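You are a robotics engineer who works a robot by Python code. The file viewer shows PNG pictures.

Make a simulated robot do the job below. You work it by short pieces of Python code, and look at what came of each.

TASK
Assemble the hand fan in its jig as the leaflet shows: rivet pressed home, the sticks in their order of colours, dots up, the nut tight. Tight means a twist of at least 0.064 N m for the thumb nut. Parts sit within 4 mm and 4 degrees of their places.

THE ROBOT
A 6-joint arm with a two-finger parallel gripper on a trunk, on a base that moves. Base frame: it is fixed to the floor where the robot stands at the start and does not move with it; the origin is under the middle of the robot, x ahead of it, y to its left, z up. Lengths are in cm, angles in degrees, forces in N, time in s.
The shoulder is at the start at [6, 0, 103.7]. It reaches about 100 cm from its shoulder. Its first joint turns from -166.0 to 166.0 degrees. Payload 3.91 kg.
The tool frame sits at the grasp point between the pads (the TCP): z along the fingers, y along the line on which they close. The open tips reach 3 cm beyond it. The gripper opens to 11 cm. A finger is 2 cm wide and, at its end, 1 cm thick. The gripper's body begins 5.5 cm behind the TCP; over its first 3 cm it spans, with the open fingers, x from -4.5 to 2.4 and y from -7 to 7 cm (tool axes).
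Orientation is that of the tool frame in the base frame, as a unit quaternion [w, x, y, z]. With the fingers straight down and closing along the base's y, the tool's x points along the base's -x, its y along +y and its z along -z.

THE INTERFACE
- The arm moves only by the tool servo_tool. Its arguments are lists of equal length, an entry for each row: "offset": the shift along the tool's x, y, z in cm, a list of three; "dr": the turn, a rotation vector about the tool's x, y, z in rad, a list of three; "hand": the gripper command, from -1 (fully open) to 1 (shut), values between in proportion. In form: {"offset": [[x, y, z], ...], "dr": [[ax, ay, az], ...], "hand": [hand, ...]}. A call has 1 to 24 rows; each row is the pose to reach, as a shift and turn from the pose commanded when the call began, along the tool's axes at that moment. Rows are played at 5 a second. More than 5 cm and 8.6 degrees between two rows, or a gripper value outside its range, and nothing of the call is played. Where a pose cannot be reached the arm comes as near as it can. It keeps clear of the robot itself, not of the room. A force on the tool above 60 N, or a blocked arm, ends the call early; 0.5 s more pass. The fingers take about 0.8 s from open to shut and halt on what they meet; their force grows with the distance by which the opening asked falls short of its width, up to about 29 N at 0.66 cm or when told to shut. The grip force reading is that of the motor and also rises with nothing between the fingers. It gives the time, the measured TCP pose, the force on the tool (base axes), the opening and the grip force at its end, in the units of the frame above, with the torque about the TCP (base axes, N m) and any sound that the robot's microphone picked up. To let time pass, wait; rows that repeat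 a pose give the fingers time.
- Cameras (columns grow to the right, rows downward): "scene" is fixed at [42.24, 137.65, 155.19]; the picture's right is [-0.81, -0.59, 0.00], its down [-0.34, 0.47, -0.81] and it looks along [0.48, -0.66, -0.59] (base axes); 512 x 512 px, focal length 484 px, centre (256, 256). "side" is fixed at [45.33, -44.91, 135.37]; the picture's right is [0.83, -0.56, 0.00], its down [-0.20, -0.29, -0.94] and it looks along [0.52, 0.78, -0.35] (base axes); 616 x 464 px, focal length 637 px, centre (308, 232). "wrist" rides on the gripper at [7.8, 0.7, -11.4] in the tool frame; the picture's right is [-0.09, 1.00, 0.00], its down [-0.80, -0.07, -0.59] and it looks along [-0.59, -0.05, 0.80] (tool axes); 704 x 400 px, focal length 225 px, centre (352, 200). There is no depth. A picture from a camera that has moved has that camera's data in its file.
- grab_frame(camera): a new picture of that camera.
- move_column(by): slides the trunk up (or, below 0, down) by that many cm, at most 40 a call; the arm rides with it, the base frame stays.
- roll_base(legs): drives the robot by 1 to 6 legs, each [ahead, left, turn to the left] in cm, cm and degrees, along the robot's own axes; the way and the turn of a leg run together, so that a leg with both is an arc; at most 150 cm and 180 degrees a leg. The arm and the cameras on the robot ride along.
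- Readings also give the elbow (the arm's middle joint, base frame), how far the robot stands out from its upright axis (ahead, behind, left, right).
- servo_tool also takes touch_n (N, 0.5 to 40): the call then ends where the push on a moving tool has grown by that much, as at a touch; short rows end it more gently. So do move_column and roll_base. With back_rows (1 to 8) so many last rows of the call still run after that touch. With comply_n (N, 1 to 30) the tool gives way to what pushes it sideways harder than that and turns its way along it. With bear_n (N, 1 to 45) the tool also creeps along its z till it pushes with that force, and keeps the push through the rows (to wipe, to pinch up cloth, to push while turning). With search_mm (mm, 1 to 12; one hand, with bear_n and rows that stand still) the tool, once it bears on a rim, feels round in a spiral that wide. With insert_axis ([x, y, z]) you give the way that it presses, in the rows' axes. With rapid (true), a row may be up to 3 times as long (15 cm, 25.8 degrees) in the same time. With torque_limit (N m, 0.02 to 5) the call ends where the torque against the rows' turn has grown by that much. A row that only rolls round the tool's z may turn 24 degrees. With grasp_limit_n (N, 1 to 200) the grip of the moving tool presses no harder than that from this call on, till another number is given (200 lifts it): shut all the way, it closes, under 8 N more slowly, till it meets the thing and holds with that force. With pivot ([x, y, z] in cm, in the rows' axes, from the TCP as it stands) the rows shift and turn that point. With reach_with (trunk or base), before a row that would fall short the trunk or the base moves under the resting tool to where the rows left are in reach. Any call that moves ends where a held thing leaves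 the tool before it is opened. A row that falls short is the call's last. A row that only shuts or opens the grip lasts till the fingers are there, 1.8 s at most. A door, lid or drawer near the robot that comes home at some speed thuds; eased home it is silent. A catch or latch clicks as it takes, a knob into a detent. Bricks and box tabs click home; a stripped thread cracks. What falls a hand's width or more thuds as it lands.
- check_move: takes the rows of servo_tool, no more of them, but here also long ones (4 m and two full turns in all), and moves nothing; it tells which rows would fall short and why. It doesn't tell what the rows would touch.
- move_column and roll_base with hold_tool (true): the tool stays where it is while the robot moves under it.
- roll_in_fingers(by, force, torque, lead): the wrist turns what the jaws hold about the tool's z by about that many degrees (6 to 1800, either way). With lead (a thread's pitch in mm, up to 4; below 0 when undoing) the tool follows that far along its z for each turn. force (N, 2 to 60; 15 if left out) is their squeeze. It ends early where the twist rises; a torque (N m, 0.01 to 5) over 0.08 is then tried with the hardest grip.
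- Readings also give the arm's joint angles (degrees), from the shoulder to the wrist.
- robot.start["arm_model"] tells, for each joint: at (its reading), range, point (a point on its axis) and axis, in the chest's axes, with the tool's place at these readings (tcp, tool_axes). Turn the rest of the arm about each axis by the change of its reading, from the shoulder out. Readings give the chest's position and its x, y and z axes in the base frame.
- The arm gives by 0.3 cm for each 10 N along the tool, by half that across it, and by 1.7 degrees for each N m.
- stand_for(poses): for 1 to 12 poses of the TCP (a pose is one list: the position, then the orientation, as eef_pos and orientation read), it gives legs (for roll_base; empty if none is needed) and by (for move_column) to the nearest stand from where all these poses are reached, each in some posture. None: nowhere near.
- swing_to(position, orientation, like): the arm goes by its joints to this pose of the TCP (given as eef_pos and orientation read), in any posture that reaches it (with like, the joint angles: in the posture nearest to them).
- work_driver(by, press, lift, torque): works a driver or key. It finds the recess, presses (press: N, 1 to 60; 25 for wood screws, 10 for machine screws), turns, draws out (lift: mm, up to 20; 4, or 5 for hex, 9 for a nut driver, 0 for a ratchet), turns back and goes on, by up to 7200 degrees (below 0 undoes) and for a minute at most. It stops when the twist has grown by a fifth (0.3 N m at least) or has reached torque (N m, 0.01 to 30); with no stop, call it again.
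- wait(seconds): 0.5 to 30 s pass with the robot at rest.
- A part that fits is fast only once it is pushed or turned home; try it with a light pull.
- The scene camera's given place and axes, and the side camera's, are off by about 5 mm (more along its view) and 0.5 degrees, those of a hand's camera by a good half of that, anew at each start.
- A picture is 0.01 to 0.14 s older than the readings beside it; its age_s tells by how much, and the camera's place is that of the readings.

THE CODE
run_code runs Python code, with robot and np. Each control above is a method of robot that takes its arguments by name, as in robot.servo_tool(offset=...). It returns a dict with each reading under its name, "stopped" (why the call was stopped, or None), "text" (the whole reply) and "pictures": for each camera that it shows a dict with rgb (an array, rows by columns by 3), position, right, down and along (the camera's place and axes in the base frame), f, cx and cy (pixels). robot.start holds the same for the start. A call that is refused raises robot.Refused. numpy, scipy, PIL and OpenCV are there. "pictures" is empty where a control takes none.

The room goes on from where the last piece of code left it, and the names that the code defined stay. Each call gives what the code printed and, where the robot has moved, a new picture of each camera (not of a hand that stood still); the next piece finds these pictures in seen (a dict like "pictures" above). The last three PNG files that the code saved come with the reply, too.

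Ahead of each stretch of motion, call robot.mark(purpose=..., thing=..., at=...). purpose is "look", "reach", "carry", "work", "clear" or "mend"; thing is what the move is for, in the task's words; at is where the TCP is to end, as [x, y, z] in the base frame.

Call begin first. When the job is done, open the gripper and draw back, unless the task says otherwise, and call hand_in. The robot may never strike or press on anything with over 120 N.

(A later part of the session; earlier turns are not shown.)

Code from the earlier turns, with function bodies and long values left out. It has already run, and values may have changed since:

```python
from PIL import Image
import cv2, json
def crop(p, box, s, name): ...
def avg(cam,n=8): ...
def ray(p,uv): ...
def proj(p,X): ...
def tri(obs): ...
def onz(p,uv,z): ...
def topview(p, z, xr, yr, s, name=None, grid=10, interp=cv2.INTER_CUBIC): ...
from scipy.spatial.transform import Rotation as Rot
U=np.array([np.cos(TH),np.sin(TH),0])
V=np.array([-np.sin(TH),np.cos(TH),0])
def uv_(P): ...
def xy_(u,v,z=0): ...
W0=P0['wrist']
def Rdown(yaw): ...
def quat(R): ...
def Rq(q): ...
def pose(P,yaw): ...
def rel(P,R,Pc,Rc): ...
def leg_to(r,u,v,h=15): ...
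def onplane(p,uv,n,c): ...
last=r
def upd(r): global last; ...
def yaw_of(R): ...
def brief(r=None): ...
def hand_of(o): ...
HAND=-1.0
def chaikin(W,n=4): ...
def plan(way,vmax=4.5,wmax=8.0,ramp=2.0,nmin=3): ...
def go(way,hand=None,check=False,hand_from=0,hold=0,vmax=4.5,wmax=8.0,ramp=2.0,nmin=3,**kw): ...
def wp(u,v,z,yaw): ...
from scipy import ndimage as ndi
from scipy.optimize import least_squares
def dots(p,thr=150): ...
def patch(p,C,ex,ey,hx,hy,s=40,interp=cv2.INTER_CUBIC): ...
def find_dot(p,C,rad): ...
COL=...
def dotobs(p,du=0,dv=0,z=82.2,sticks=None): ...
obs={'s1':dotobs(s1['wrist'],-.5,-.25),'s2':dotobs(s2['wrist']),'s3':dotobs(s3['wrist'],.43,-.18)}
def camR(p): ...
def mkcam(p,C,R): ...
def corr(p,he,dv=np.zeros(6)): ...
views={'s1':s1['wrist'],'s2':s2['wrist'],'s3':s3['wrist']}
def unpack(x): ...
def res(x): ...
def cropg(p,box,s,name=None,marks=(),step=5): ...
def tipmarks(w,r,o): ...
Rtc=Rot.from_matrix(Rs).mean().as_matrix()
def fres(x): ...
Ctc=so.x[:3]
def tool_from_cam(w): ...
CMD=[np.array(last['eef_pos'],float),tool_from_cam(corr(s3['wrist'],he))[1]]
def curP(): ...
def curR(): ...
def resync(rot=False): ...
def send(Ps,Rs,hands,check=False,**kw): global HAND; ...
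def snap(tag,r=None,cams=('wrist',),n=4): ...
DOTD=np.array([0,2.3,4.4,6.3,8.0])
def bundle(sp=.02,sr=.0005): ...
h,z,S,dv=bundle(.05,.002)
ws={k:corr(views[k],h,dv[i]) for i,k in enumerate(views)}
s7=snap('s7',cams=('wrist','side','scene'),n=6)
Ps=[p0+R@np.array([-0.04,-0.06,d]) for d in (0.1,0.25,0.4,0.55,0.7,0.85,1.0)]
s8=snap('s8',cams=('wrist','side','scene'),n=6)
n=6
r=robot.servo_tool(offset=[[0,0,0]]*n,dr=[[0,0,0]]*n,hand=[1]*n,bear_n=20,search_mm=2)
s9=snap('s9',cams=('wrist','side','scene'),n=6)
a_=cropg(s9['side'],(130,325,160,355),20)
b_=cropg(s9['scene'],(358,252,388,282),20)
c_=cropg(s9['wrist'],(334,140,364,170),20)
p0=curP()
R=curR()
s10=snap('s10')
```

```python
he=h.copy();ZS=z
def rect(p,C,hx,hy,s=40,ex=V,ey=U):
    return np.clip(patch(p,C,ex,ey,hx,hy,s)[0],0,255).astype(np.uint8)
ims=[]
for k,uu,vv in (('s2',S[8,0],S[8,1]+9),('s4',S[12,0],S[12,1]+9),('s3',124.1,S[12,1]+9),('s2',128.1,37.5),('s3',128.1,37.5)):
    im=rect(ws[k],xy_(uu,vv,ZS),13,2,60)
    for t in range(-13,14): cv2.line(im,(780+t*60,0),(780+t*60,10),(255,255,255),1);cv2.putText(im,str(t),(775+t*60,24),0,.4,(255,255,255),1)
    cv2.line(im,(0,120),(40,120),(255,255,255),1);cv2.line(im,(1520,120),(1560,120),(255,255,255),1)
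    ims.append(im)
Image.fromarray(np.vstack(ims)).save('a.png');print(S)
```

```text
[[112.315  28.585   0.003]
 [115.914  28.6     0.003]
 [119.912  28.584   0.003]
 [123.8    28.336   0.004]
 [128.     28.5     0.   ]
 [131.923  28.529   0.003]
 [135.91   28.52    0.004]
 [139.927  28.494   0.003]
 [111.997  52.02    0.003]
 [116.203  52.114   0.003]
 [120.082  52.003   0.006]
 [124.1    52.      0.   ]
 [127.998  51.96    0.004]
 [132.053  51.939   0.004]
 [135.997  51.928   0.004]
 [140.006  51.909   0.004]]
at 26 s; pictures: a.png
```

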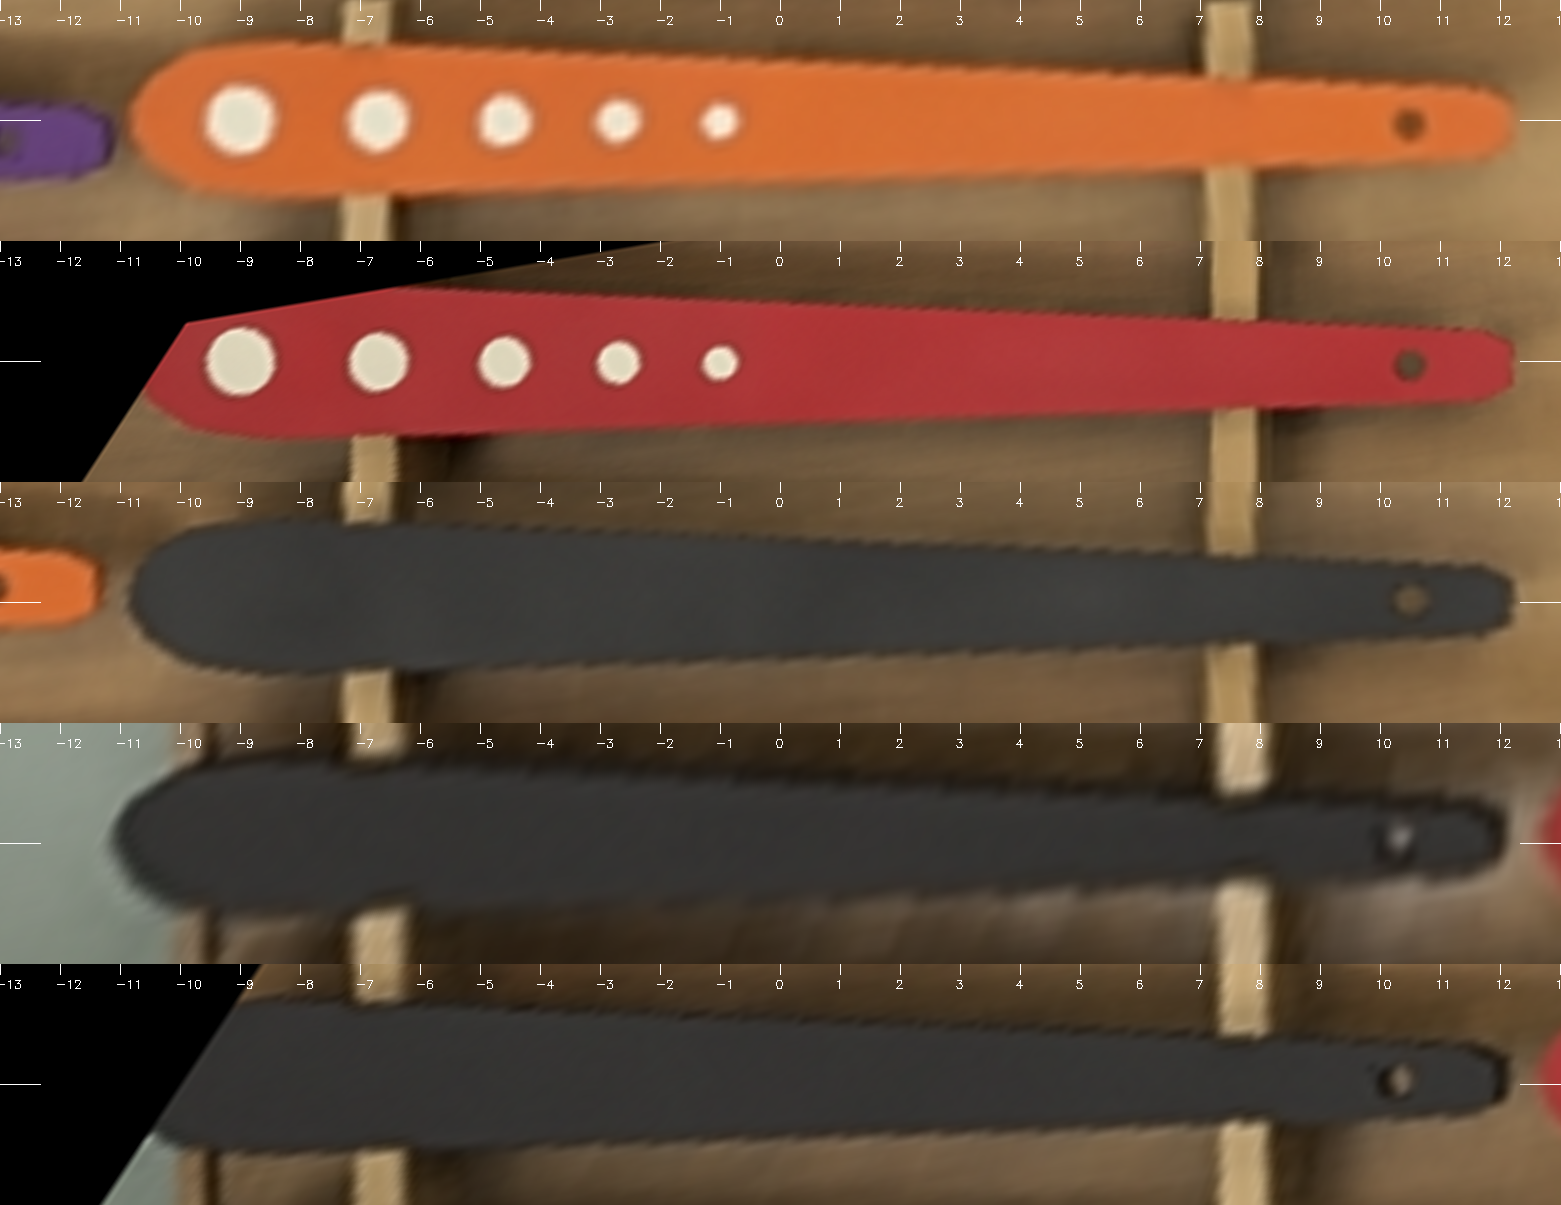

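```python
G=5.8
STK={}
for rw in (0,1):
    for k in range(8):
        s_=S[rw*8+k];STK[(rw,k)]=dict(col=COL[rw][k],hole=xy_(s_[0]+19.5*s_[2],s_[1]+19.5,ZS),yaw=-75-np.degrees(s_[2]))
STK[(0,4)].update(hole=xy_(128.04,47.85,ZS),yaw=-75.2);STK[(1,3)].update(hole=xy_(124.06,71.47,ZS),yaw=-75.2)
def dirv(y): return np.array([np.cos(np.radians(y)),np.sin(np.radians(y)),0])
OFFS=np.array([0.07,0.17,0.0])
def grasp_pos(key):
    s_=STK[key];p=s_['hole']+G*dirv(s_['yaw']);p[2]=ZS-0.4+3;return p
key=(0,4);gp=grasp_pos(key)-OFFS;gy=STK[key]['yaw']
OPEN=hand_of(2.6)
robot.mark(purpose='clear',thing='rivet',at=(curP()+[0,0,6]).tolist())
p=curP();R=curR()
send([p-[0,0,.1]]*2,[R]*2,[OPEN]*2);brief()
robot.mark(purpose='reach',thing='black stick',at=gp.tolist())
way=[[p[0],p[1],90,-30],[p[0]+1,p[1]+1,93,-32],[gp[0]-2,gp[1]-2,92.5,gy+2],[gp[0],gp[1],89,gy],[gp[0],gp[1],gp[2]+2.0,gy]]
print(len(plan(way)),go(way,check=True))
go(way);brief();print(last['joint angles'])
s11=snap('s11')
```

```text
t 27.6 P [74.52, 44.45, 84.75] uv [83.49 23.65] yaw -29.91 tilt [-0.75  0.32] F [-0.7, -0.2, -0.7] T [0.02, -0.01, 0.03] open 2.63 gf 0.0 trunk [-53.7, 0.3] stop None
    ["joints allow a turn about the tool's z of: [170.0, -170.0]"]
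15 every row is in reach
t 31.6 P [112.72, 73.77, 86.11] uv [127.97  42.08] yaw -74.89 tilt [ 0.02 -0.16] F [0.1, 0.0, 0.0] T [0.03, 0.01, -0.03] open 2.63 gf 0.0 trunk [-53.7, 0.3] stop None
    ["joints allow a turn about the tool's z of: [80.0, -250.0]"]
[4.7, 68.3, 0.0, 59.7, -0.2, 52.0, 85.7]
   s11 read-cmd [ 0.02  0.19 -0.07] cam-cmd [ 0.18  0.09 -0.28] rot read [-0.16 -0.02  0.31] rot cam [-0.15 -0.09  0.25]
at 32 s; pictures: scene, wrist, side
```

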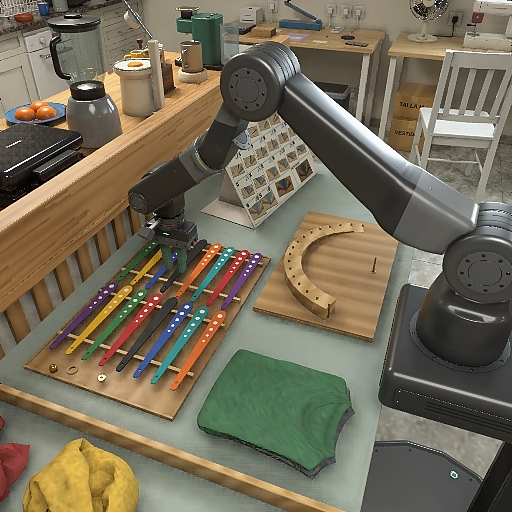

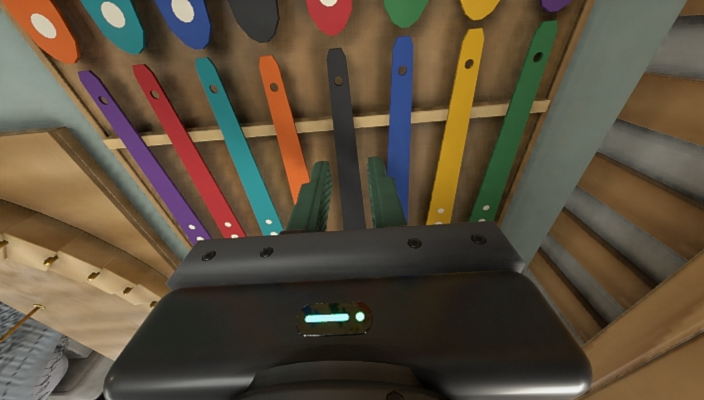

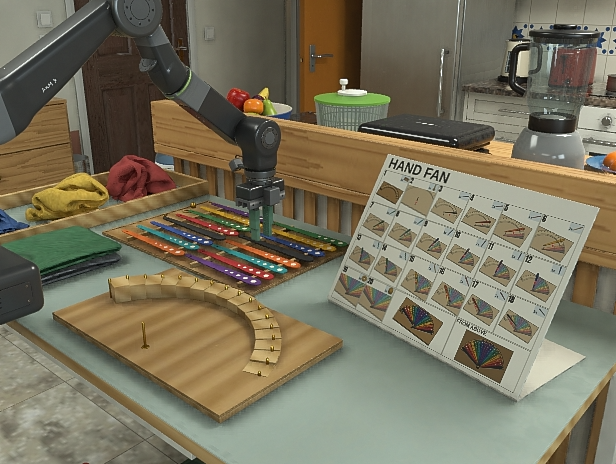

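```python
U0=[list(S[:8,0]),list(S[8:,0])];V0=[list(S[:8,1]),list(S[8:,1])]
for k,s in (('s7',s7),('s11',s11)):
    views[k]=s['wrist'];obs[k]=dotobs(corr(views[k],he),z=ZS);print(k,len(obs[k]))
h,z,S,dv=bundle(.05,.0015)
ws={k:corr(views[k],h,dv[i]) for i,k in enumerate(views)}
def find_hole(p,C,ex,ey,rad=.25,show=None):
    """centre of a hole in a plain-coloured face; returns 3D point in the plane, radius"""
    C=np.array(C,float)
    for it in range(5):
        im,A,B,ok=patch(p,C,ex,ey,.9,.9,50,cv2.INTER_CUBIC);rr=np.hypot(A,B)
        ring=(rr>rad+.13)&(rr<rad+.24)
        col=np.median(im[ring] if it else im[(np.abs(B)<.45)&(rr>.4)],0)
        d=np.linalg.norm(im-col,axis=2)
        lim=(np.abs(B)<.42)&(np.abs(A)<.7) if it==0 else rr<rad+.14
        top=np.percentile(d[lim],90 if it==0 else 75)
        w=np.clip((d/top-.3)/.3,0,1)*lim
        lab,n=ndi.label(w>0);sz=ndi.sum(w,lab,range(1,n+1));w=w*(lab==1+np.argmax(sz))
        C=C+ex*(w*A).sum()/w.sum()+ey*(w*B).sum()/w.sum()
    return C,np.sqrt(w.sum()/np.pi)/50
w=ws['s11'];P,R=tool_from_cam(w);print('tool',P,P-curP(),yaw_of(R),np.degrees(R[:2,2]))
for k in range(8):
    c,ra=find_hole(w,STK[(0,k)]['hole']*[1,1,0]+[0,0,z],V,U);print(k,uv_(c),round(ra,3),'model',(S[k,0]+19.5*S[k,2]).round(2),(S[k,1]+19.5).round(2),'tool',R.T@(c-P))
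Image.fromarray(rect(w,xy_(126,46,z),17,6,45,ex=U,ey=-V)).save('a.png')
```

```text
s7 35
s11 9
he [ 0.211 -0.191 -0.242] [-0.16  -0.236  0.213] z 81.53716527780912 [0.    2.3   4.4   6.301 7.999] med px 0.03108908288584189
s1 [-0.044 -0.087 -0.029] [-0.025 -0.073  0.002]
s2 [ 0.029  0.024 -0.032] [ 0.013 -0.072 -0.002]
s3 [-0.026  0.021 -0.071] [ 0.012 -0.005  0.113]
s4 [ 0.022 -0.011 -0.006] [-0.038  0.077 -0.017]
s5 [0.001 0.02  0.097] [ 0.047 -0.013  0.08 ]
s6 [-0.015 -0.12   0.007] [ 0.018 -0.033 -0.064]
s7 [0.095 0.034 0.035] [ 0.036 -0.002 -0.052]
s11 [-0.022  0.014  0.021] [ 0.068  0.097 -0.041]
tool [112.787  73.756  85.888] [ 0.083  0.175 -0.29 ] -75.06747003645798 [-0.001 -0.043]
0 [112.294  48.032  81.537] 0.284 model 112.27 48.04 tool [  5.965 -15.746   4.35 ]
1 [115.89   48.054  81.537] 0.282 model 115.89 48.05 tool [  5.991 -12.15    4.349]
2 [119.894  48.034  81.537] 0.278 model 119.87 48.03 tool [ 5.976 -8.146  4.349]
3 [123.772  47.776  81.537] 0.266 model 123.78 47.78 tool [ 5.723 -4.268  4.348]
4 [127.913  47.745  81.537] 0.295 model 128.0 48.0 tool [ 5.697 -0.127  4.347]
5 [131.895  47.969  81.537] 0.281 model 131.9 47.97 tool [5.926 3.855 4.346]
6 [135.89   47.96   81.537] 0.255 model 135.89 47.96 tool [5.921 7.85  4.345]
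7 [139.884  47.945  81.537] 0.261 model 139.89 47.93 tool [ 5.911 11.844  4.344]
at 32 s; pictures: a.png
```

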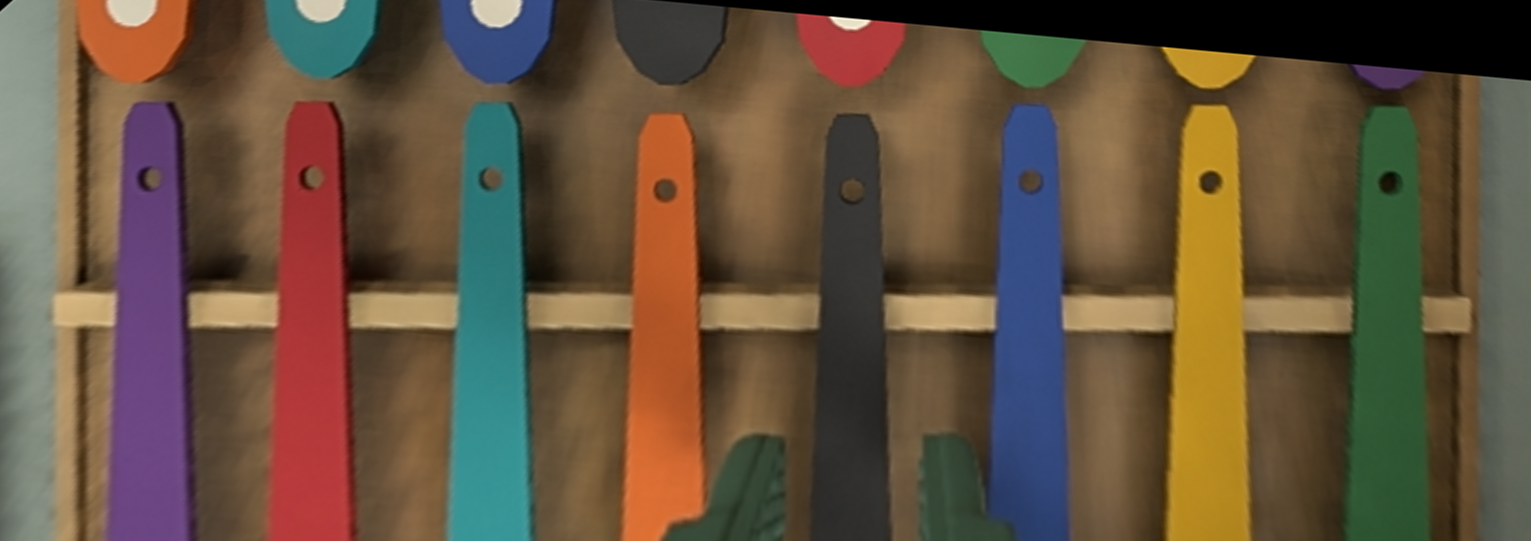

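```python
he=h.copy();ZS=z
tgt=curP()+curR()@np.array([-0.1,-0.12,1.75]);yw=yaw_of(curR())
X=plan([list(tgt)+[yw]],vmax=1.2,nmin=3,ramp=1.5)
send(list(X[:,:3])+[tgt],[Rdown(yw)]*(len(X)+1),[OPEN]*len(X)+[1]);brief()
s12=snap('s12')
cropg(s12['wrist'],(290,20,410,240),5,'a.png');
```

```text
t 33.2 P [112.54, 73.6, 84.3] uv [127.75  41.96] yaw -74.89 tilt [ 0.02 -0.16] F [0.0, 0.3, -0.3] T [0.01, -0.01, 0.0] open 1.61 gf 29.3 trunk [-53.7, 0.3] stop None
    ["joints allow a turn about the tool's z of: [80.0, -250.0]"]
   s12 read-cmd [-0.07  0.15 -0.13] cam-cmd [-0.07  0.22 -0.27] rot read [-0.16 -0.02  0.31] rot cam [-0.08  0.15  0.14]
at 33 s; pictures: scene, wrist, side, a.png
```

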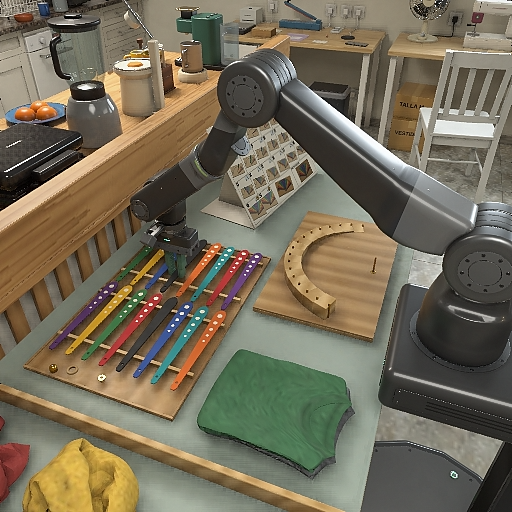

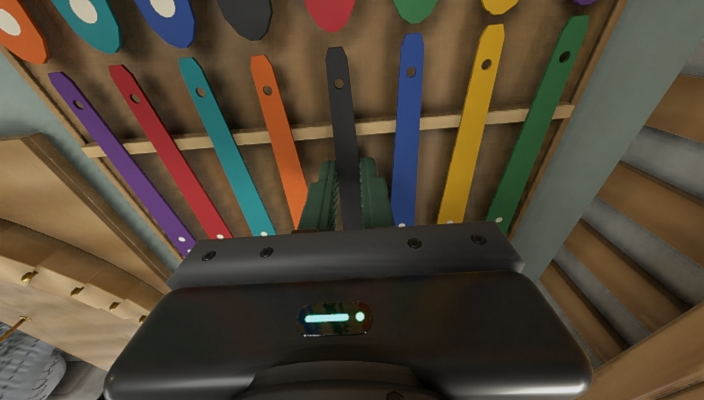

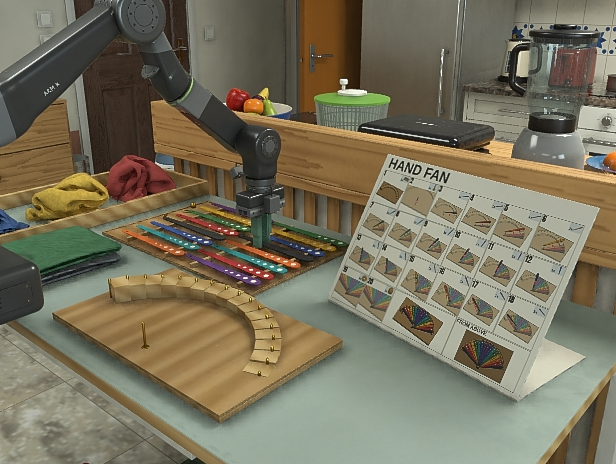

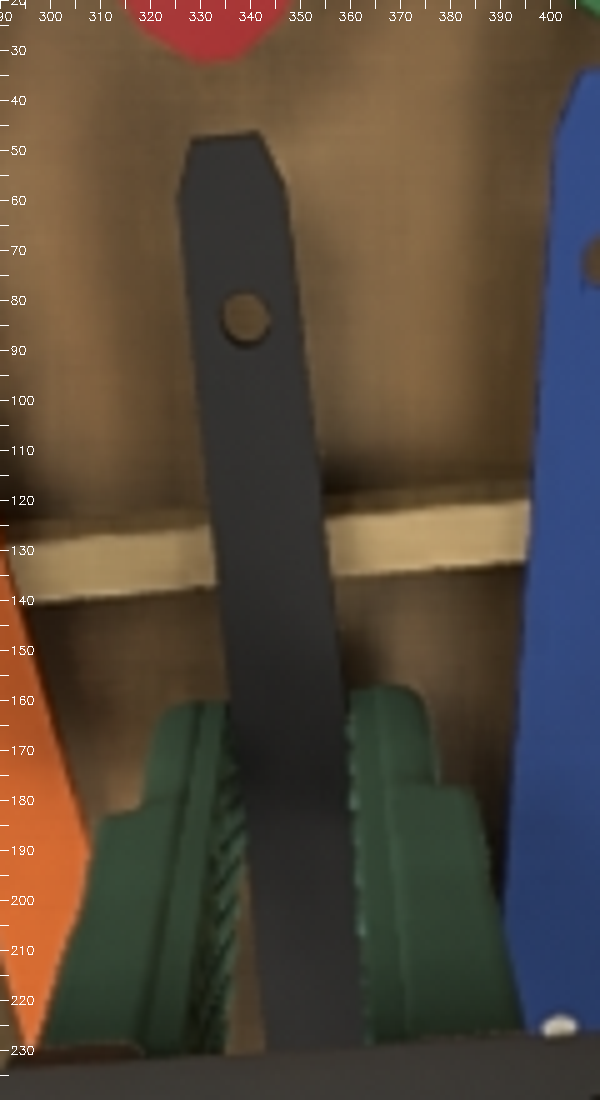

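```python
for rw in (0,1):
    for k in range(8):
        if COL[rw][k]!='black':
            s_=S[rw*8+k];STK[(rw,k)].update(hole=xy_(s_[0]+19.5*s_[2],s_[1]+19.5,ZS),yaw=-75-np.degrees(s_[2]))
STK[(1,3)]['hole']=xy_(124.02,71.43,ZS)
U0=[list(S[:8,0]),list(S[8:,0])];V0=[list(S[:8,1]),list(S[8:,1])]
GONE={(0,4)}
def locate(p,verbose=True):
    """camera pose from the rack's dots and holes, with the reported pose as a prior"""
    c=corr(p,he);live=[k for k in STK if k not in GONE]
    Xs=[];qs=[];sg=[]
    for i,j,q,_ in dotobs(c,z=ZS,sticks=live):
        Xs.append(xy_(S[i,0]+DOTD[j]*S[i,2],S[i,1]+DOTD[j],ZS));qs.append(q);sg.append(.15)
    for k in live:
        if STK[k]['col']=='black': continue
        X=STK[k]['hole'];d=X-c['position']
        if d@c['along']<5 or np.hypot(*d[:2])>abs(d[2])*1.0: continue
        q=proj(c,X)
        if not(15<q[0]<690 and 15<q[1]<145): continue
        try: C,ra=find_hole(c,X,V,U)
        except Exception: continue
        if .2<ra<.32 and np.linalg.norm(C-X)<.35: Xs.append(X);qs.append(proj(c,C));sg.append(.3)
    if not Xs: return c
    Xs=np.array(Xs);qs=np.array(qs);sg=np.array(sg)[:,None]
    so=least_squares(lambda d:np.r_[((proj(corr(p,he,d),Xs)-qs)/sg).ravel(),d/np.r_[[.07]*3,[.0015]*3]],np.zeros(6),loss='soft_l1')
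    if verbose: print('   locate',len(Xs),so.x[:3].round(2),np.degrees(so.x[3:]).round(2),'med',np.median(np.abs(so.fun[:-6])).round(2))
    return corr(p,he,so.x)
w=locate(s12['wrist']);P,R=tool_from_cam(w);print(P,R.T@([P[0],P[1],ZS]-P))
EX,EY,EZ=np.eye(3)
def incam(p): return mkcam(p,Ctc,Rtc)
def stick_in_hand(p,zt,name=None):
    c=incam(p);C,ra=find_hole(c,[G,0,zt],EX,EY)
    # edges
    im,A,B,ok=patch(c,[0,0,zt],EY,EX,1.6,7.2,50)
    xs=[];mid=[];wd=[]
    for x in np.arange(1.6,6.8,.1):
        if abs(x-C[0])<.5: continue
        row=im[np.argmin(np.abs(B[:,0]-x))];y=A[0];col=np.median(row[np.abs(y-C[1])<.35],0);d=np.linalg.norm(row-col,axis=1)
        hw=.625+.0356*(C[0]-x);e=[]
        for sg in (-1,1):
            m=(sg*(y-C[1])>hw-.25)&(sg*(y-C[1])<hw+.3);yy=y[m][::sg];dd=d[m][::sg];th=.5*np.median(dd[-8:])
            i=np.argmax(dd>th)
            e.append(np.interp(th,dd[max(i-1,0):i+1],yy[max(i-1,0):i+1]) if th>8 and i>0 else np.nan)
        if np.isfinite(e).all(): xs.append(x);mid.append(np.mean(e));wd.append(e[1]-e[0]-2*hw)
    xs=np.array(xs);mid=np.array(mid)
    f=np.polyfit(xs,mid,1);ok=np.abs(np.polyval(f,xs)-mid)<max(.015,2*np.median(np.abs(np.polyval(f,xs)-mid)));f=np.polyfit(xs[ok],mid[ok],1)
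    print('   hole in hand',C.round(3),'r %.3f'%ra,'axis slope %.2f deg'%np.degrees(f[0]),'mid at hole %.3f at 0 %.3f'%(np.polyval(f,C[0]),f[1]),'dw %.3f'%np.median(wd),len(xs))
    return C,np.degrees(f[0]),np.polyval(f,C[0])
zt=(R.T@([P[0],P[1],ZS]-P))[2]
stick_in_hand(s12['wrist'],zt);stick_in_hand(s12['wrist'],zt-.1)
w1=ws['s1']
c1=onz(w1,(20+399/4.5,858/4.5),81.22);c2=onz(w1,(20+1456/4.5,777/4.5),81.22);print(uv_(c1),uv_(c2),np.degrees(np.arctan2(*(c2-c1)[[1,0]]))-90)
pins=np.array([(92,433),(194,528),(302,606),(403,670),(504,720),(599,758),(690,783),(777,797),(860,799),(937,790),(1009,770),(1076,734),(1137,686),(1189,624),(1233,545),(1265,447),(1286,325)])/4.5+[20,0]
HOLE=np.array([74.43,44.68,81.22])
for i,q in enumerate(pins):
    X=onz(w1,q,81.22+.45+.205*i)-HOLE;print(i,np.hypot(*X[:2]).round(2),(np.degrees(np.arctan2(X[1],X[0]))-9*i).round(2),end=' | ')
X,e=tri([(w,np.array((24.5,319.5))),(ws['s11'],np.array((39,306.5))),(corr(s10['wrist'],h),np.array((347.7,204.3)))]);print('\nrivet top',X,e)
```

```text
locate 10 [ 0.13 -0.09 -0.03] [ 0.02 -0.02 -0.01] med 0.35
[112.675  73.585  84.125] [0.001 0.006 2.588]
   hole in hand [5.811 0.007 2.588] r 0.284 axis slope 0.21 deg mid at hole 0.013 at 0 -0.009 dw 0.024 41
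   hole in hand [5.827 0.013 2.488] r 0.282 axis slope 0.22 deg mid at hole 0.019 at 0 -0.003 dw 0.011 41
[106.241   1.425  81.22 ] [106.291  46.3    81.22 ] 14.937128594119145
0 20.6 -57.4 | 1 20.82 -57.63 | 2 20.73 -57.57 | 3 20.76 -57.72 | 4 20.69 -57.57 | 5 20.69 -57.57 | 6 20.64 -57.52 | 7 20.63 -57.44 | 8 20.61 -57.27 | 9 20.62 -57.26 | 10 20.66 -57.32 | 11 20.6 -57.07 | 12 20.62 -56.93 | 13 20.63 -56.99 | 14 20.65 -56.97 | 15 20.64 -56.97 | 16 20.7 -56.74 | 
rivet top [75.254 44.594 82.153] [array([2.1, 6. ]), array([1.8, 6.6]), array([  7.3, -22.9])]
at 33 s; pictures: none, as the robot has not moved
```

```python
w10=corr(s10['wrist'],he)
print([(zz,proj(w10,[HOLE[0],HOLE[1],zz]).round(1)) for zz in (85.4,85.6,85.8,86)])
ZTOP=85.75
OFFS=np.array([0.07,0.15,-0.3])
def slot(i): return -52.56+9*i
def place_pos(i,hh,zunder,side=0,tu=2.79):
    """true TCP position that puts the in-hand hole hh over the rivet, the stick's underside at zunder"""
    R=Rdown(slot(i));p=HOLE-R@np.array([hh[0],hh[1]-side,0]);p[2]=zunder+tu;return p
def clearance(X):
    out=[]
    for x in X:
        tip=uv_(x[:3]+15.6*dirv(x[3]))
        out.append(np.hypot(max(0,117-tip[0]),max(0,tip[1]-15)))
    return round(min(out),1),round(max(uv_(x[:3]+15.6*dirv(x[3]))[0] for x in X),1)
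hh=np.array([5.82,0.012])
hp=place_pos(0,hh,ZTOP+0.7,side=1.6)-OFFS
robot.mark(purpose='carry',thing='black stick',at=place_pos(0,hh,81.4).tolist())
p=curP();y0=yaw_of(curR());y1=slot(0)
way=[[p[0],p[1],87.5,y0],[p[0]-1,p[1]-.5,92,y0+1],[hp[0]+4,hp[1]+3,92,y1-1],[hp[0],hp[1],hp[2],y1]]
X=plan(way);print(len(X),clearance(X),go(way,check=True))
go(way);brief();print(last['joint angles'])
s13=snap('s13')
stick_in_hand(s13['wrist'],2.54)
cropg(s13['wrist'],(280,40,380,130),12,'a.png');
```

```text
[(85.4, array([348.6, 199.3])), (85.6, array([348.5, 201.3])), (85.8, array([348.5, 203.4])), (86, array([348.4, 205.4]))]
14 (np.float64(3.5), np.float64(127.7)) every row is in reach
t 37.0 P [79.34, 40.95, 89.51] uv [87.24 19.02] yaw -52.46 tilt [0.05 0.36] F [-0.6, 0.1, -0.5] T [0.01, 0.02, 0.01] open 1.61 gf 28.1 trunk [-53.7, 0.3] stop None
    ["joints allow a turn about the tool's z of: [150.0, -190.0]"]
[48.4, 48.4, 0.0, 105.3, 0.3, 26.4, 19.3]
   s13 read-cmd [ 0.18  0.08 -0.03] cam-cmd [ 0.2   0.08 -0.26] rot read [ 0.36 -0.05  0.1 ] rot cam [ 0.25 -0.01 -0.04]
   hole in hand [5.861 0.025 2.54 ] r 0.258 axis slope 0.06 deg mid at hole 0.012 at 0 0.005 dw -0.005 42
at 37 s; pictures: scene, wrist, side, a.png
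```

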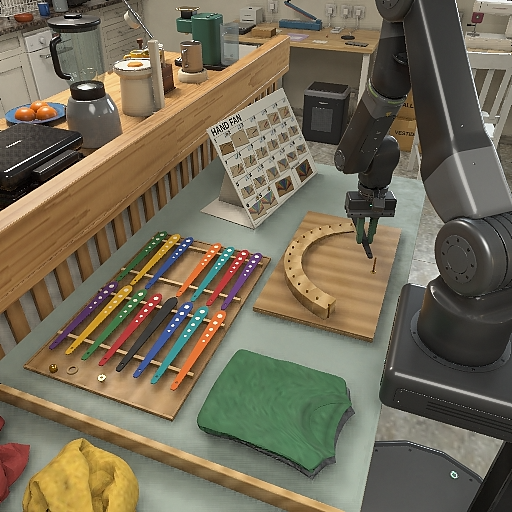

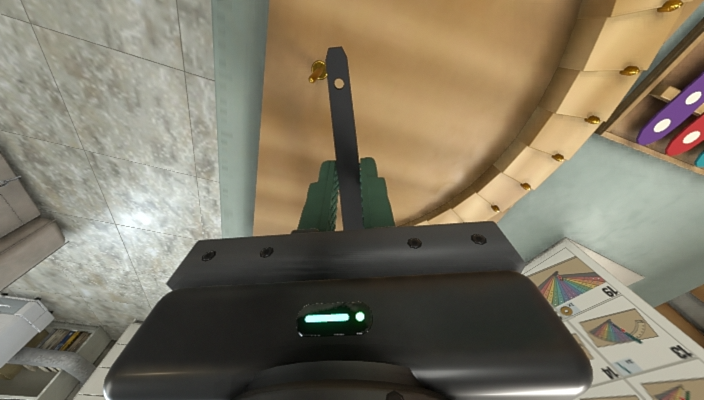

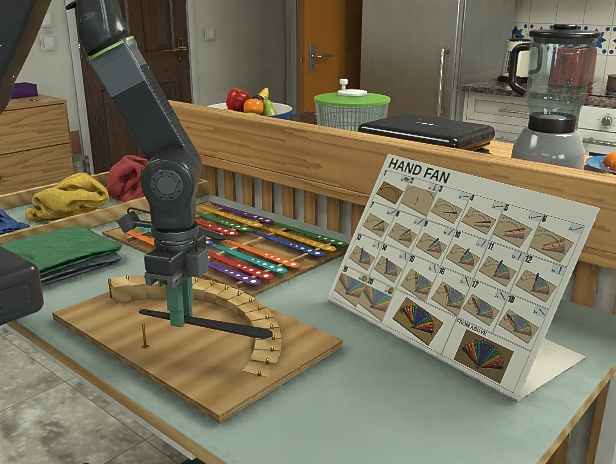

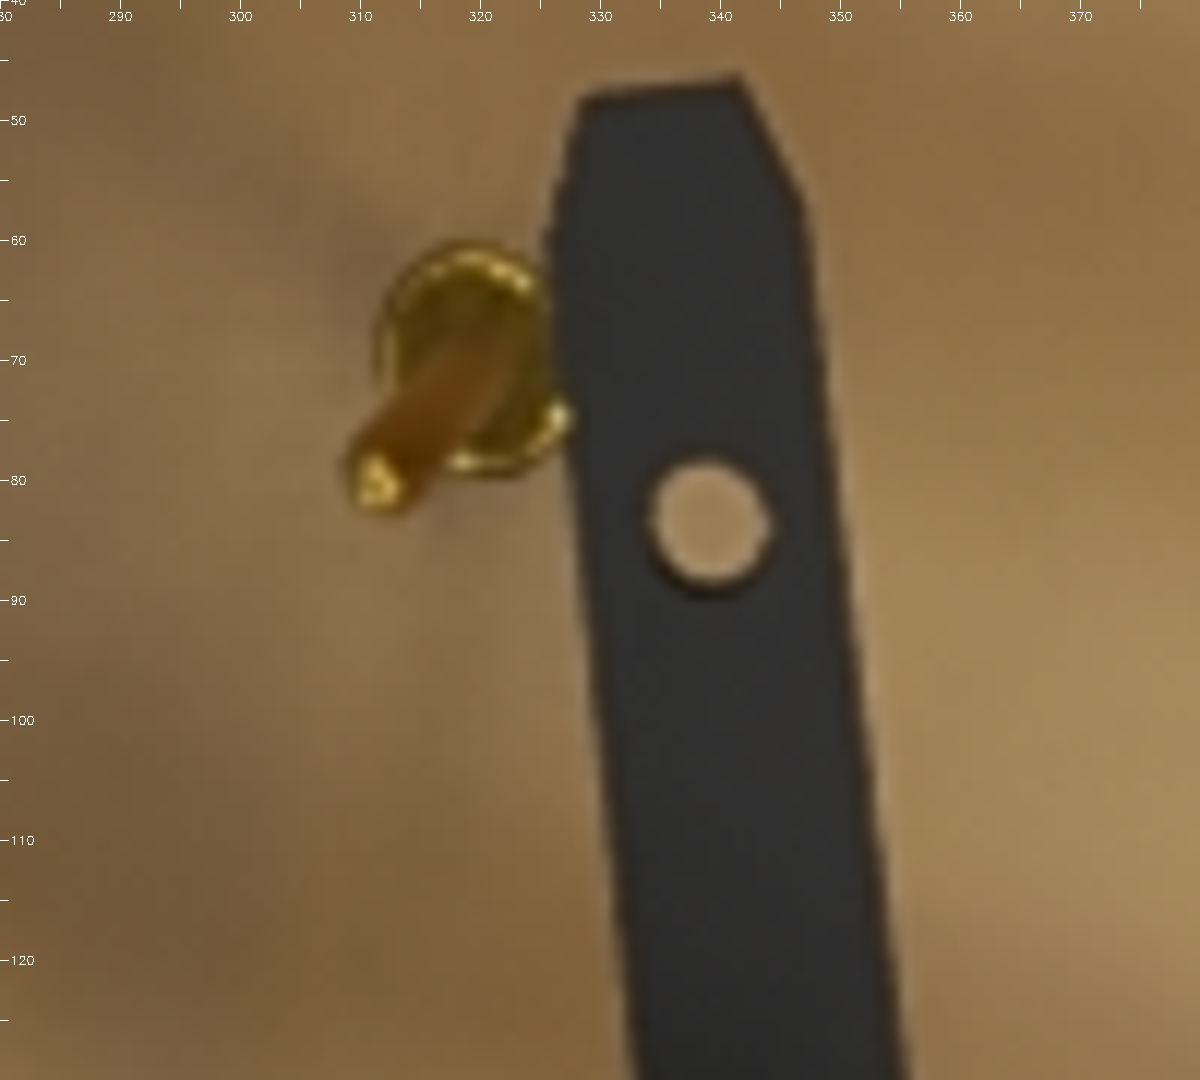

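```python
w=corr(s13['wrist'],he);P,R=tool_from_cam(w)
for zz in (81.15,81.25,81.35): X=onz(w,(319.9,70.05),zz);print('head',X,R.T@(X-P))
for zz in (85.6,85.8,86.0): X=onz(w,(311.35,80.4),zz);print('tip',X,R.T@(X-P))
sd=avg('side',6)[0];sc=avg('scene',6)[0]
a_=cropg(sd,(130,300,290,360),10);Image.fromarray(a_).save('b.png')
cropg(sc,(350,225,390,280),14,'a.png');
```

```text
head [74.356 44.738 81.15 ] [ 6.011 -1.698  8.149]
head [74.361 44.754 81.25 ] [ 6.022 -1.685  8.049]
head [74.365 44.771 81.35 ] [ 6.033 -1.671  7.95 ]
tip [74.362 44.703 85.6  ] [ 5.995 -1.702  3.699]
tip [74.373 44.746 85.8  ] [ 6.023 -1.667  3.499]
tip [74.384 44.788 86.   ] [ 6.051 -1.632  3.3  ]
at 37 s; pictures: b.png, a.png
```

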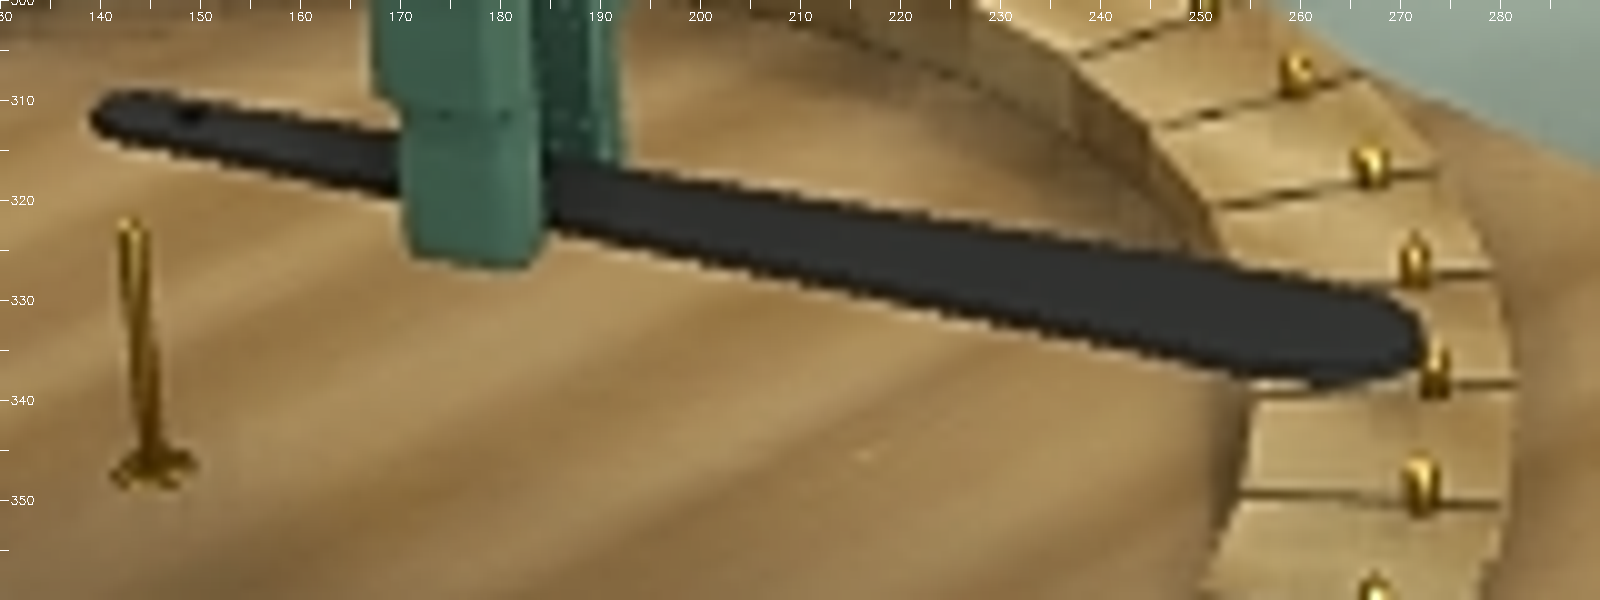

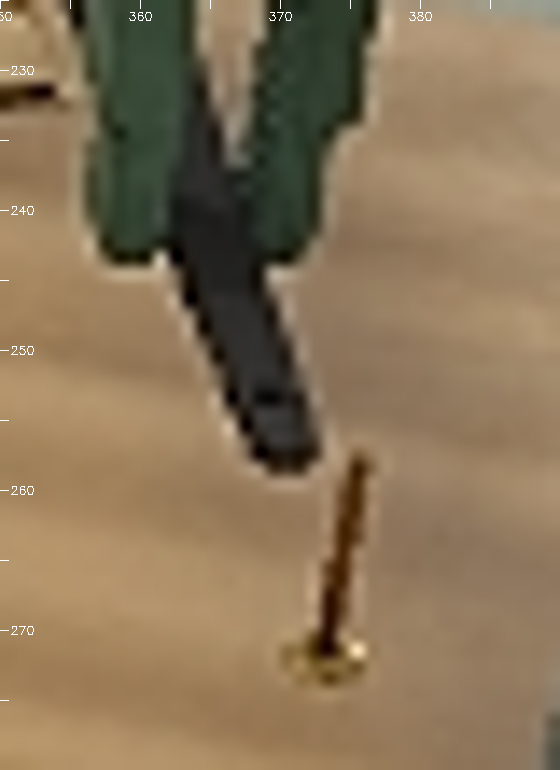

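```python
ZTOP=85.8
tgt=curP()+curR()@np.array([0.175,-1.69,0.4]);yw=yaw_of(curR())
go([list(tgt)+[yw]],vmax=1.0,nmin=3,ramp=1.3);brief()
s14=snap('s14')
TC=incam(W0)
mk=[proj(TC,[5.845,0.018,3.1])]
cropg(s14['wrist'],(322,68,356,100),30,'a.png',marks=mk);print(mk)
```

```text
t 38.1 P [77.85, 40.0, 89.11] uv [85.55 18.49] yaw -52.46 tilt [0.2  0.41] F [0.4, -0.7, -0.4] T [0.01, 0.03, -0.01] open 1.61 gf 29.2 trunk [-53.7, 0.3] stop None
    ["joints allow a turn about the tool's z of: [150.0, -190.0]"]
   s14 read-cmd [ 0.14  0.01 -0.03] cam-cmd [ 0.08  0.1  -0.16] rot read [ 0.41 -0.2   0.1 ] rot cam [ 0.22 -0.08 -0.2 ]
[array([339.562,  82.081])]
at 38 s; pictures: scene, wrist, side, a.png
```

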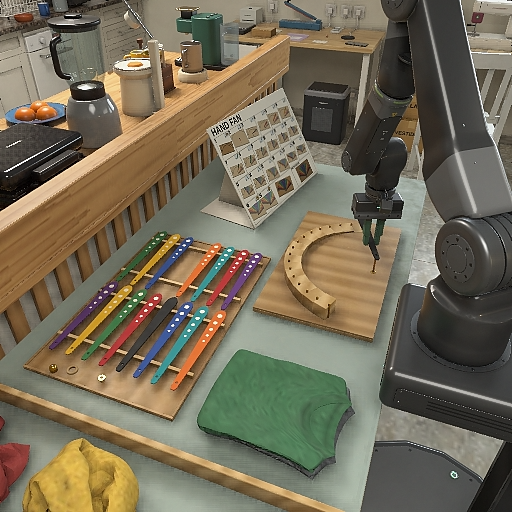

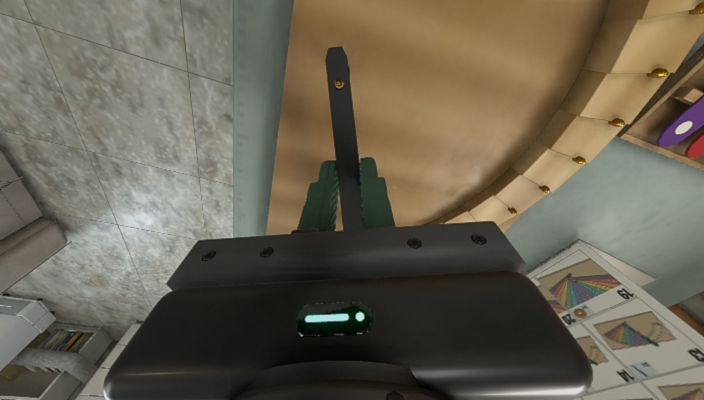

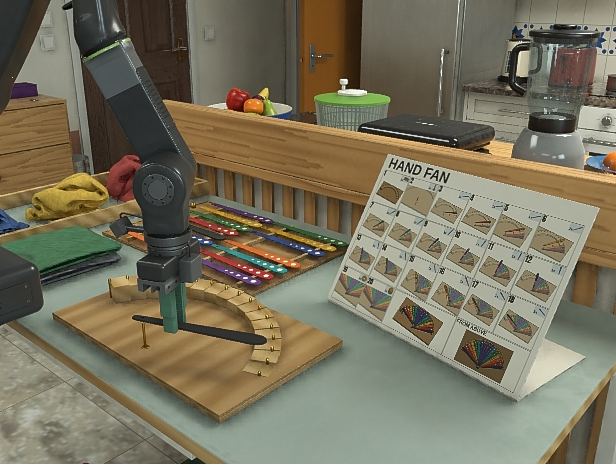

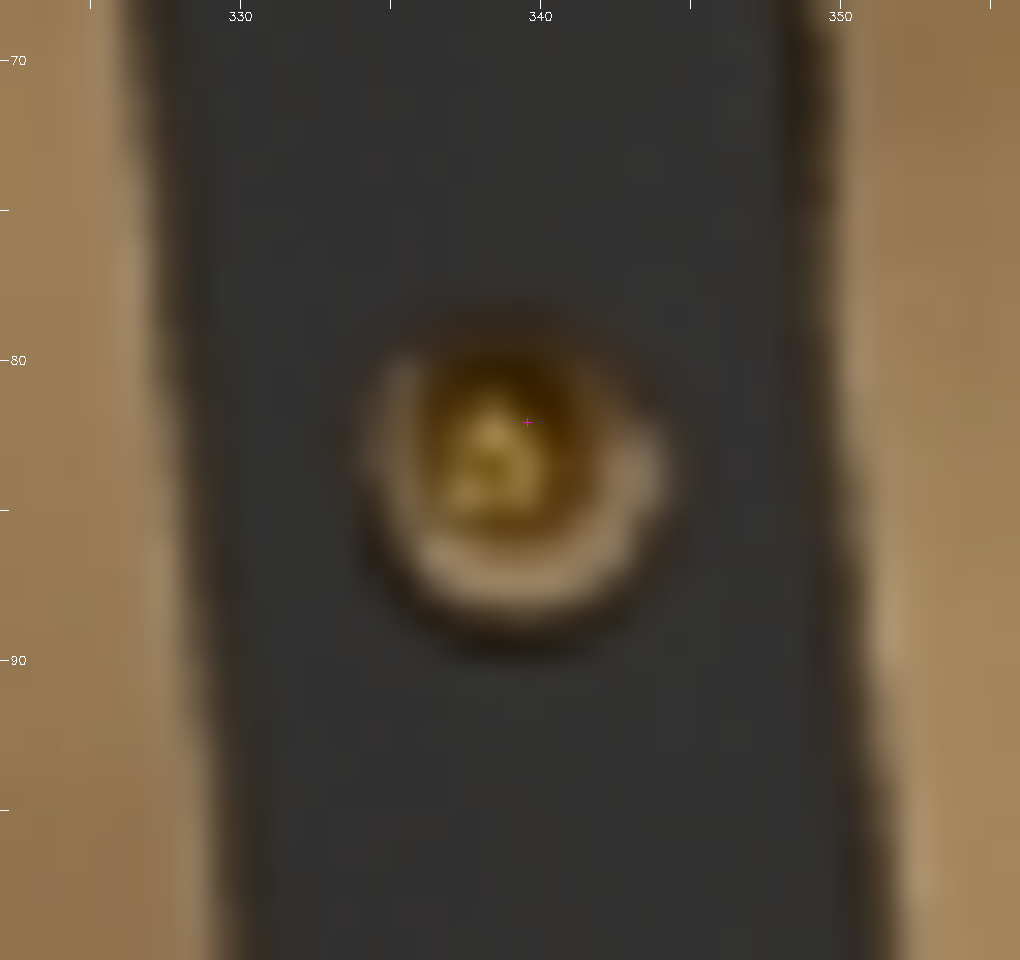

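```python
tip=onplane(TC,(338.5,83.6),EZ,3.1);err=tip[:2]-[5.845,0.018];print(err)
p0=curP();R=curR();c=R@np.r_[err,0]
Ps=[p0+c-[0,0,d] for d in (0.1,0.3,0.55,0.85,1.2,1.5)]
send(Ps,[R]*len(Ps),[1]*len(Ps),touch_n=3);brief()
s15=snap('s15')
stick_in_hand(s15['wrist'],2.54)
cropg(s15['wrist'],(315,40,365,110),14,'a.png');
```

```text
[-0.073 -0.071]
t 39.7 P [77.94, 39.98, 87.64] uv [85.63 18.45] yaw -52.46 tilt [0.05 0.36] F [-1.1, -0.3, -0.3] T [0.02, 0.01, 0.01] open 1.61 gf 29.2 trunk [-53.7, 0.3] stop None
    ["joints allow a turn about the tool's z of: [150.0, -190.0]"]
   s15 read-cmd [0.24 0.1  0.  ] cam-cmd [ 0.18  0.15 -0.26] rot read [ 0.36 -0.05  0.1 ] rot cam [ 0.34  0.1  -0.06]
   hole in hand [5.819 0.019 2.54 ] r 0.282 axis slope 0.20 deg mid at hole 0.017 at 0 -0.004 dw 0.005 42
at 40 s; pictures: scene, wrist, side, a.png
```

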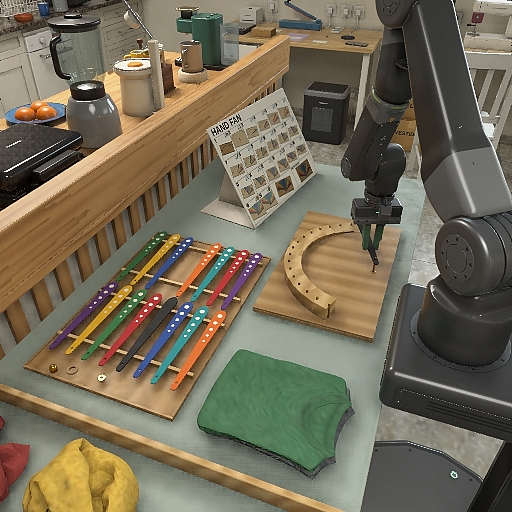

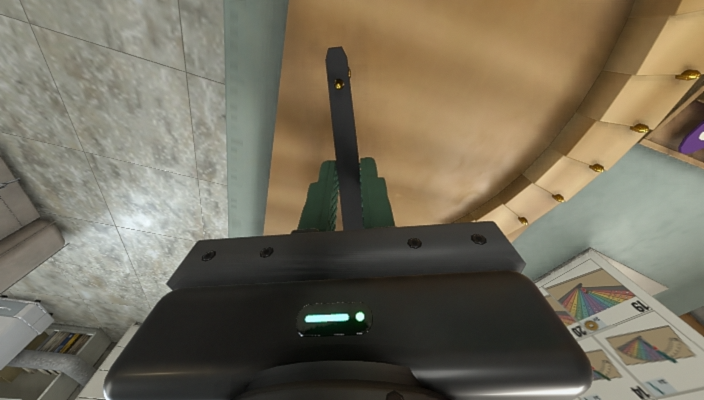

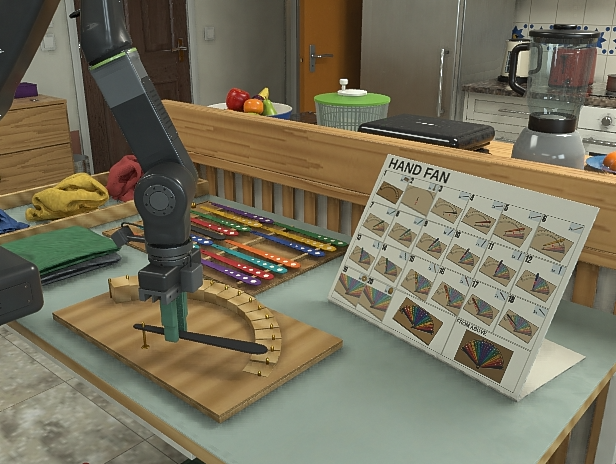

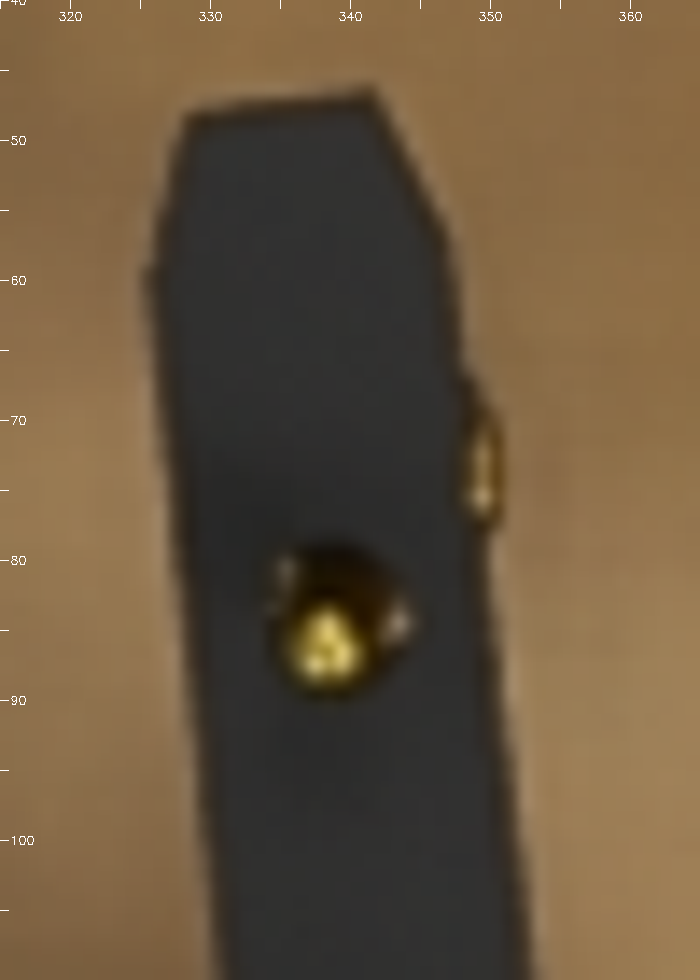

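```python
print(onplane(TC,(338.4,86.2),EZ,1.6))
def send(Ps,Rs,hands,check=False,**kw):
    global HAND
    P,R=curP(),curR()
    off=[(R.T@(np.asarray(p)-P)).tolist() for p in Ps]
    dr=[Rot.from_matrix(R.T@q).as_rotvec().tolist() for q in Rs]
    hands=[float(h) for h in hands]
    if check: return robot.check_move(offset=off,dr=dr,hand=hands)['text']
    dz=last['eef_pos'][2]-P[2]
    r=robot.servo_tool(offset=off,dr=dr,hand=hands,**kw); HAND=hands[-1]
    upd(r);CMD[0]=np.array(Ps[-1],float);CMD[1]=np.array(Rs[-1])
    if r['stopped'] and "row's line" in r['stopped'] and np.hypot(*(np.array(Ps[-1])-Ps[0])[:2])<.3:
        CMD[0][2]=r['eef_pos'][2]-dz;print('  [z resynced]')
    elif r['stopped'] or 'bear_n' in kw or 'comply_n' in kw:
        resync(rot=True);print('  [resynced]')
    return r
p0=curP();R=curR()
Ps=[p0-[0,0,d] for d in (0.3,0.8,1.3,1.8,2.3,2.65,2.9,3.05,3.2,3.35,3.5)]
send(Ps,[R]*len(Ps),[1]*len(Ps),touch_n=3);brief();print(p0,curP())
s16=snap('s16',cams=('wrist','side'))
stick_in_hand(s16['wrist'],2.54)
cropg(s16['wrist'],(315,40,365,110),14,'a.png');
cropg(s16['side'],(130,315,290,390),10,'b.png');
```

```text
[5.89  0.031 1.6  ]
  [z resynced]
t 42.2 P [77.83, 40.03, 84.59] uv [85.54 18.52] yaw -52.46 tilt [0.05 0.36] F [-0.1, -0.3, -1.0] T [0.01, 0.04, 0.0] open 1.61 gf 29.1 trunk [-53.7, 0.3] stop stopped in row 10: the force on the tool changed by as much as was asked; the commanded pose now lies on the row's line, as far along as the tool got
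    ["joints allow a turn about the tool's z of: [150.0, -190.0]", "stopped in row 10: the force on the tool changed by as much as was asked; the commanded pose now lies on the row's line, as far along as the tool got"]
[77.699 39.884 87.64 ] [77.699 39.884 84.59 ]
   s16 read-cmd [0.13 0.15 0.  ] cam-cmd [ 0.08  0.05 -0.09] rot read [ 0.36 -0.05  0.1 ] rot cam [ 0.23  0.03 -0.07]
   hole in hand [ 5.537 -0.1    2.54 ] r 0.338 axis slope 0.11 deg mid at hole 0.009 at 0 -0.001 dw 0.043 40
at 42 s; pictures: scene, wrist, side, a.png, b.png
```

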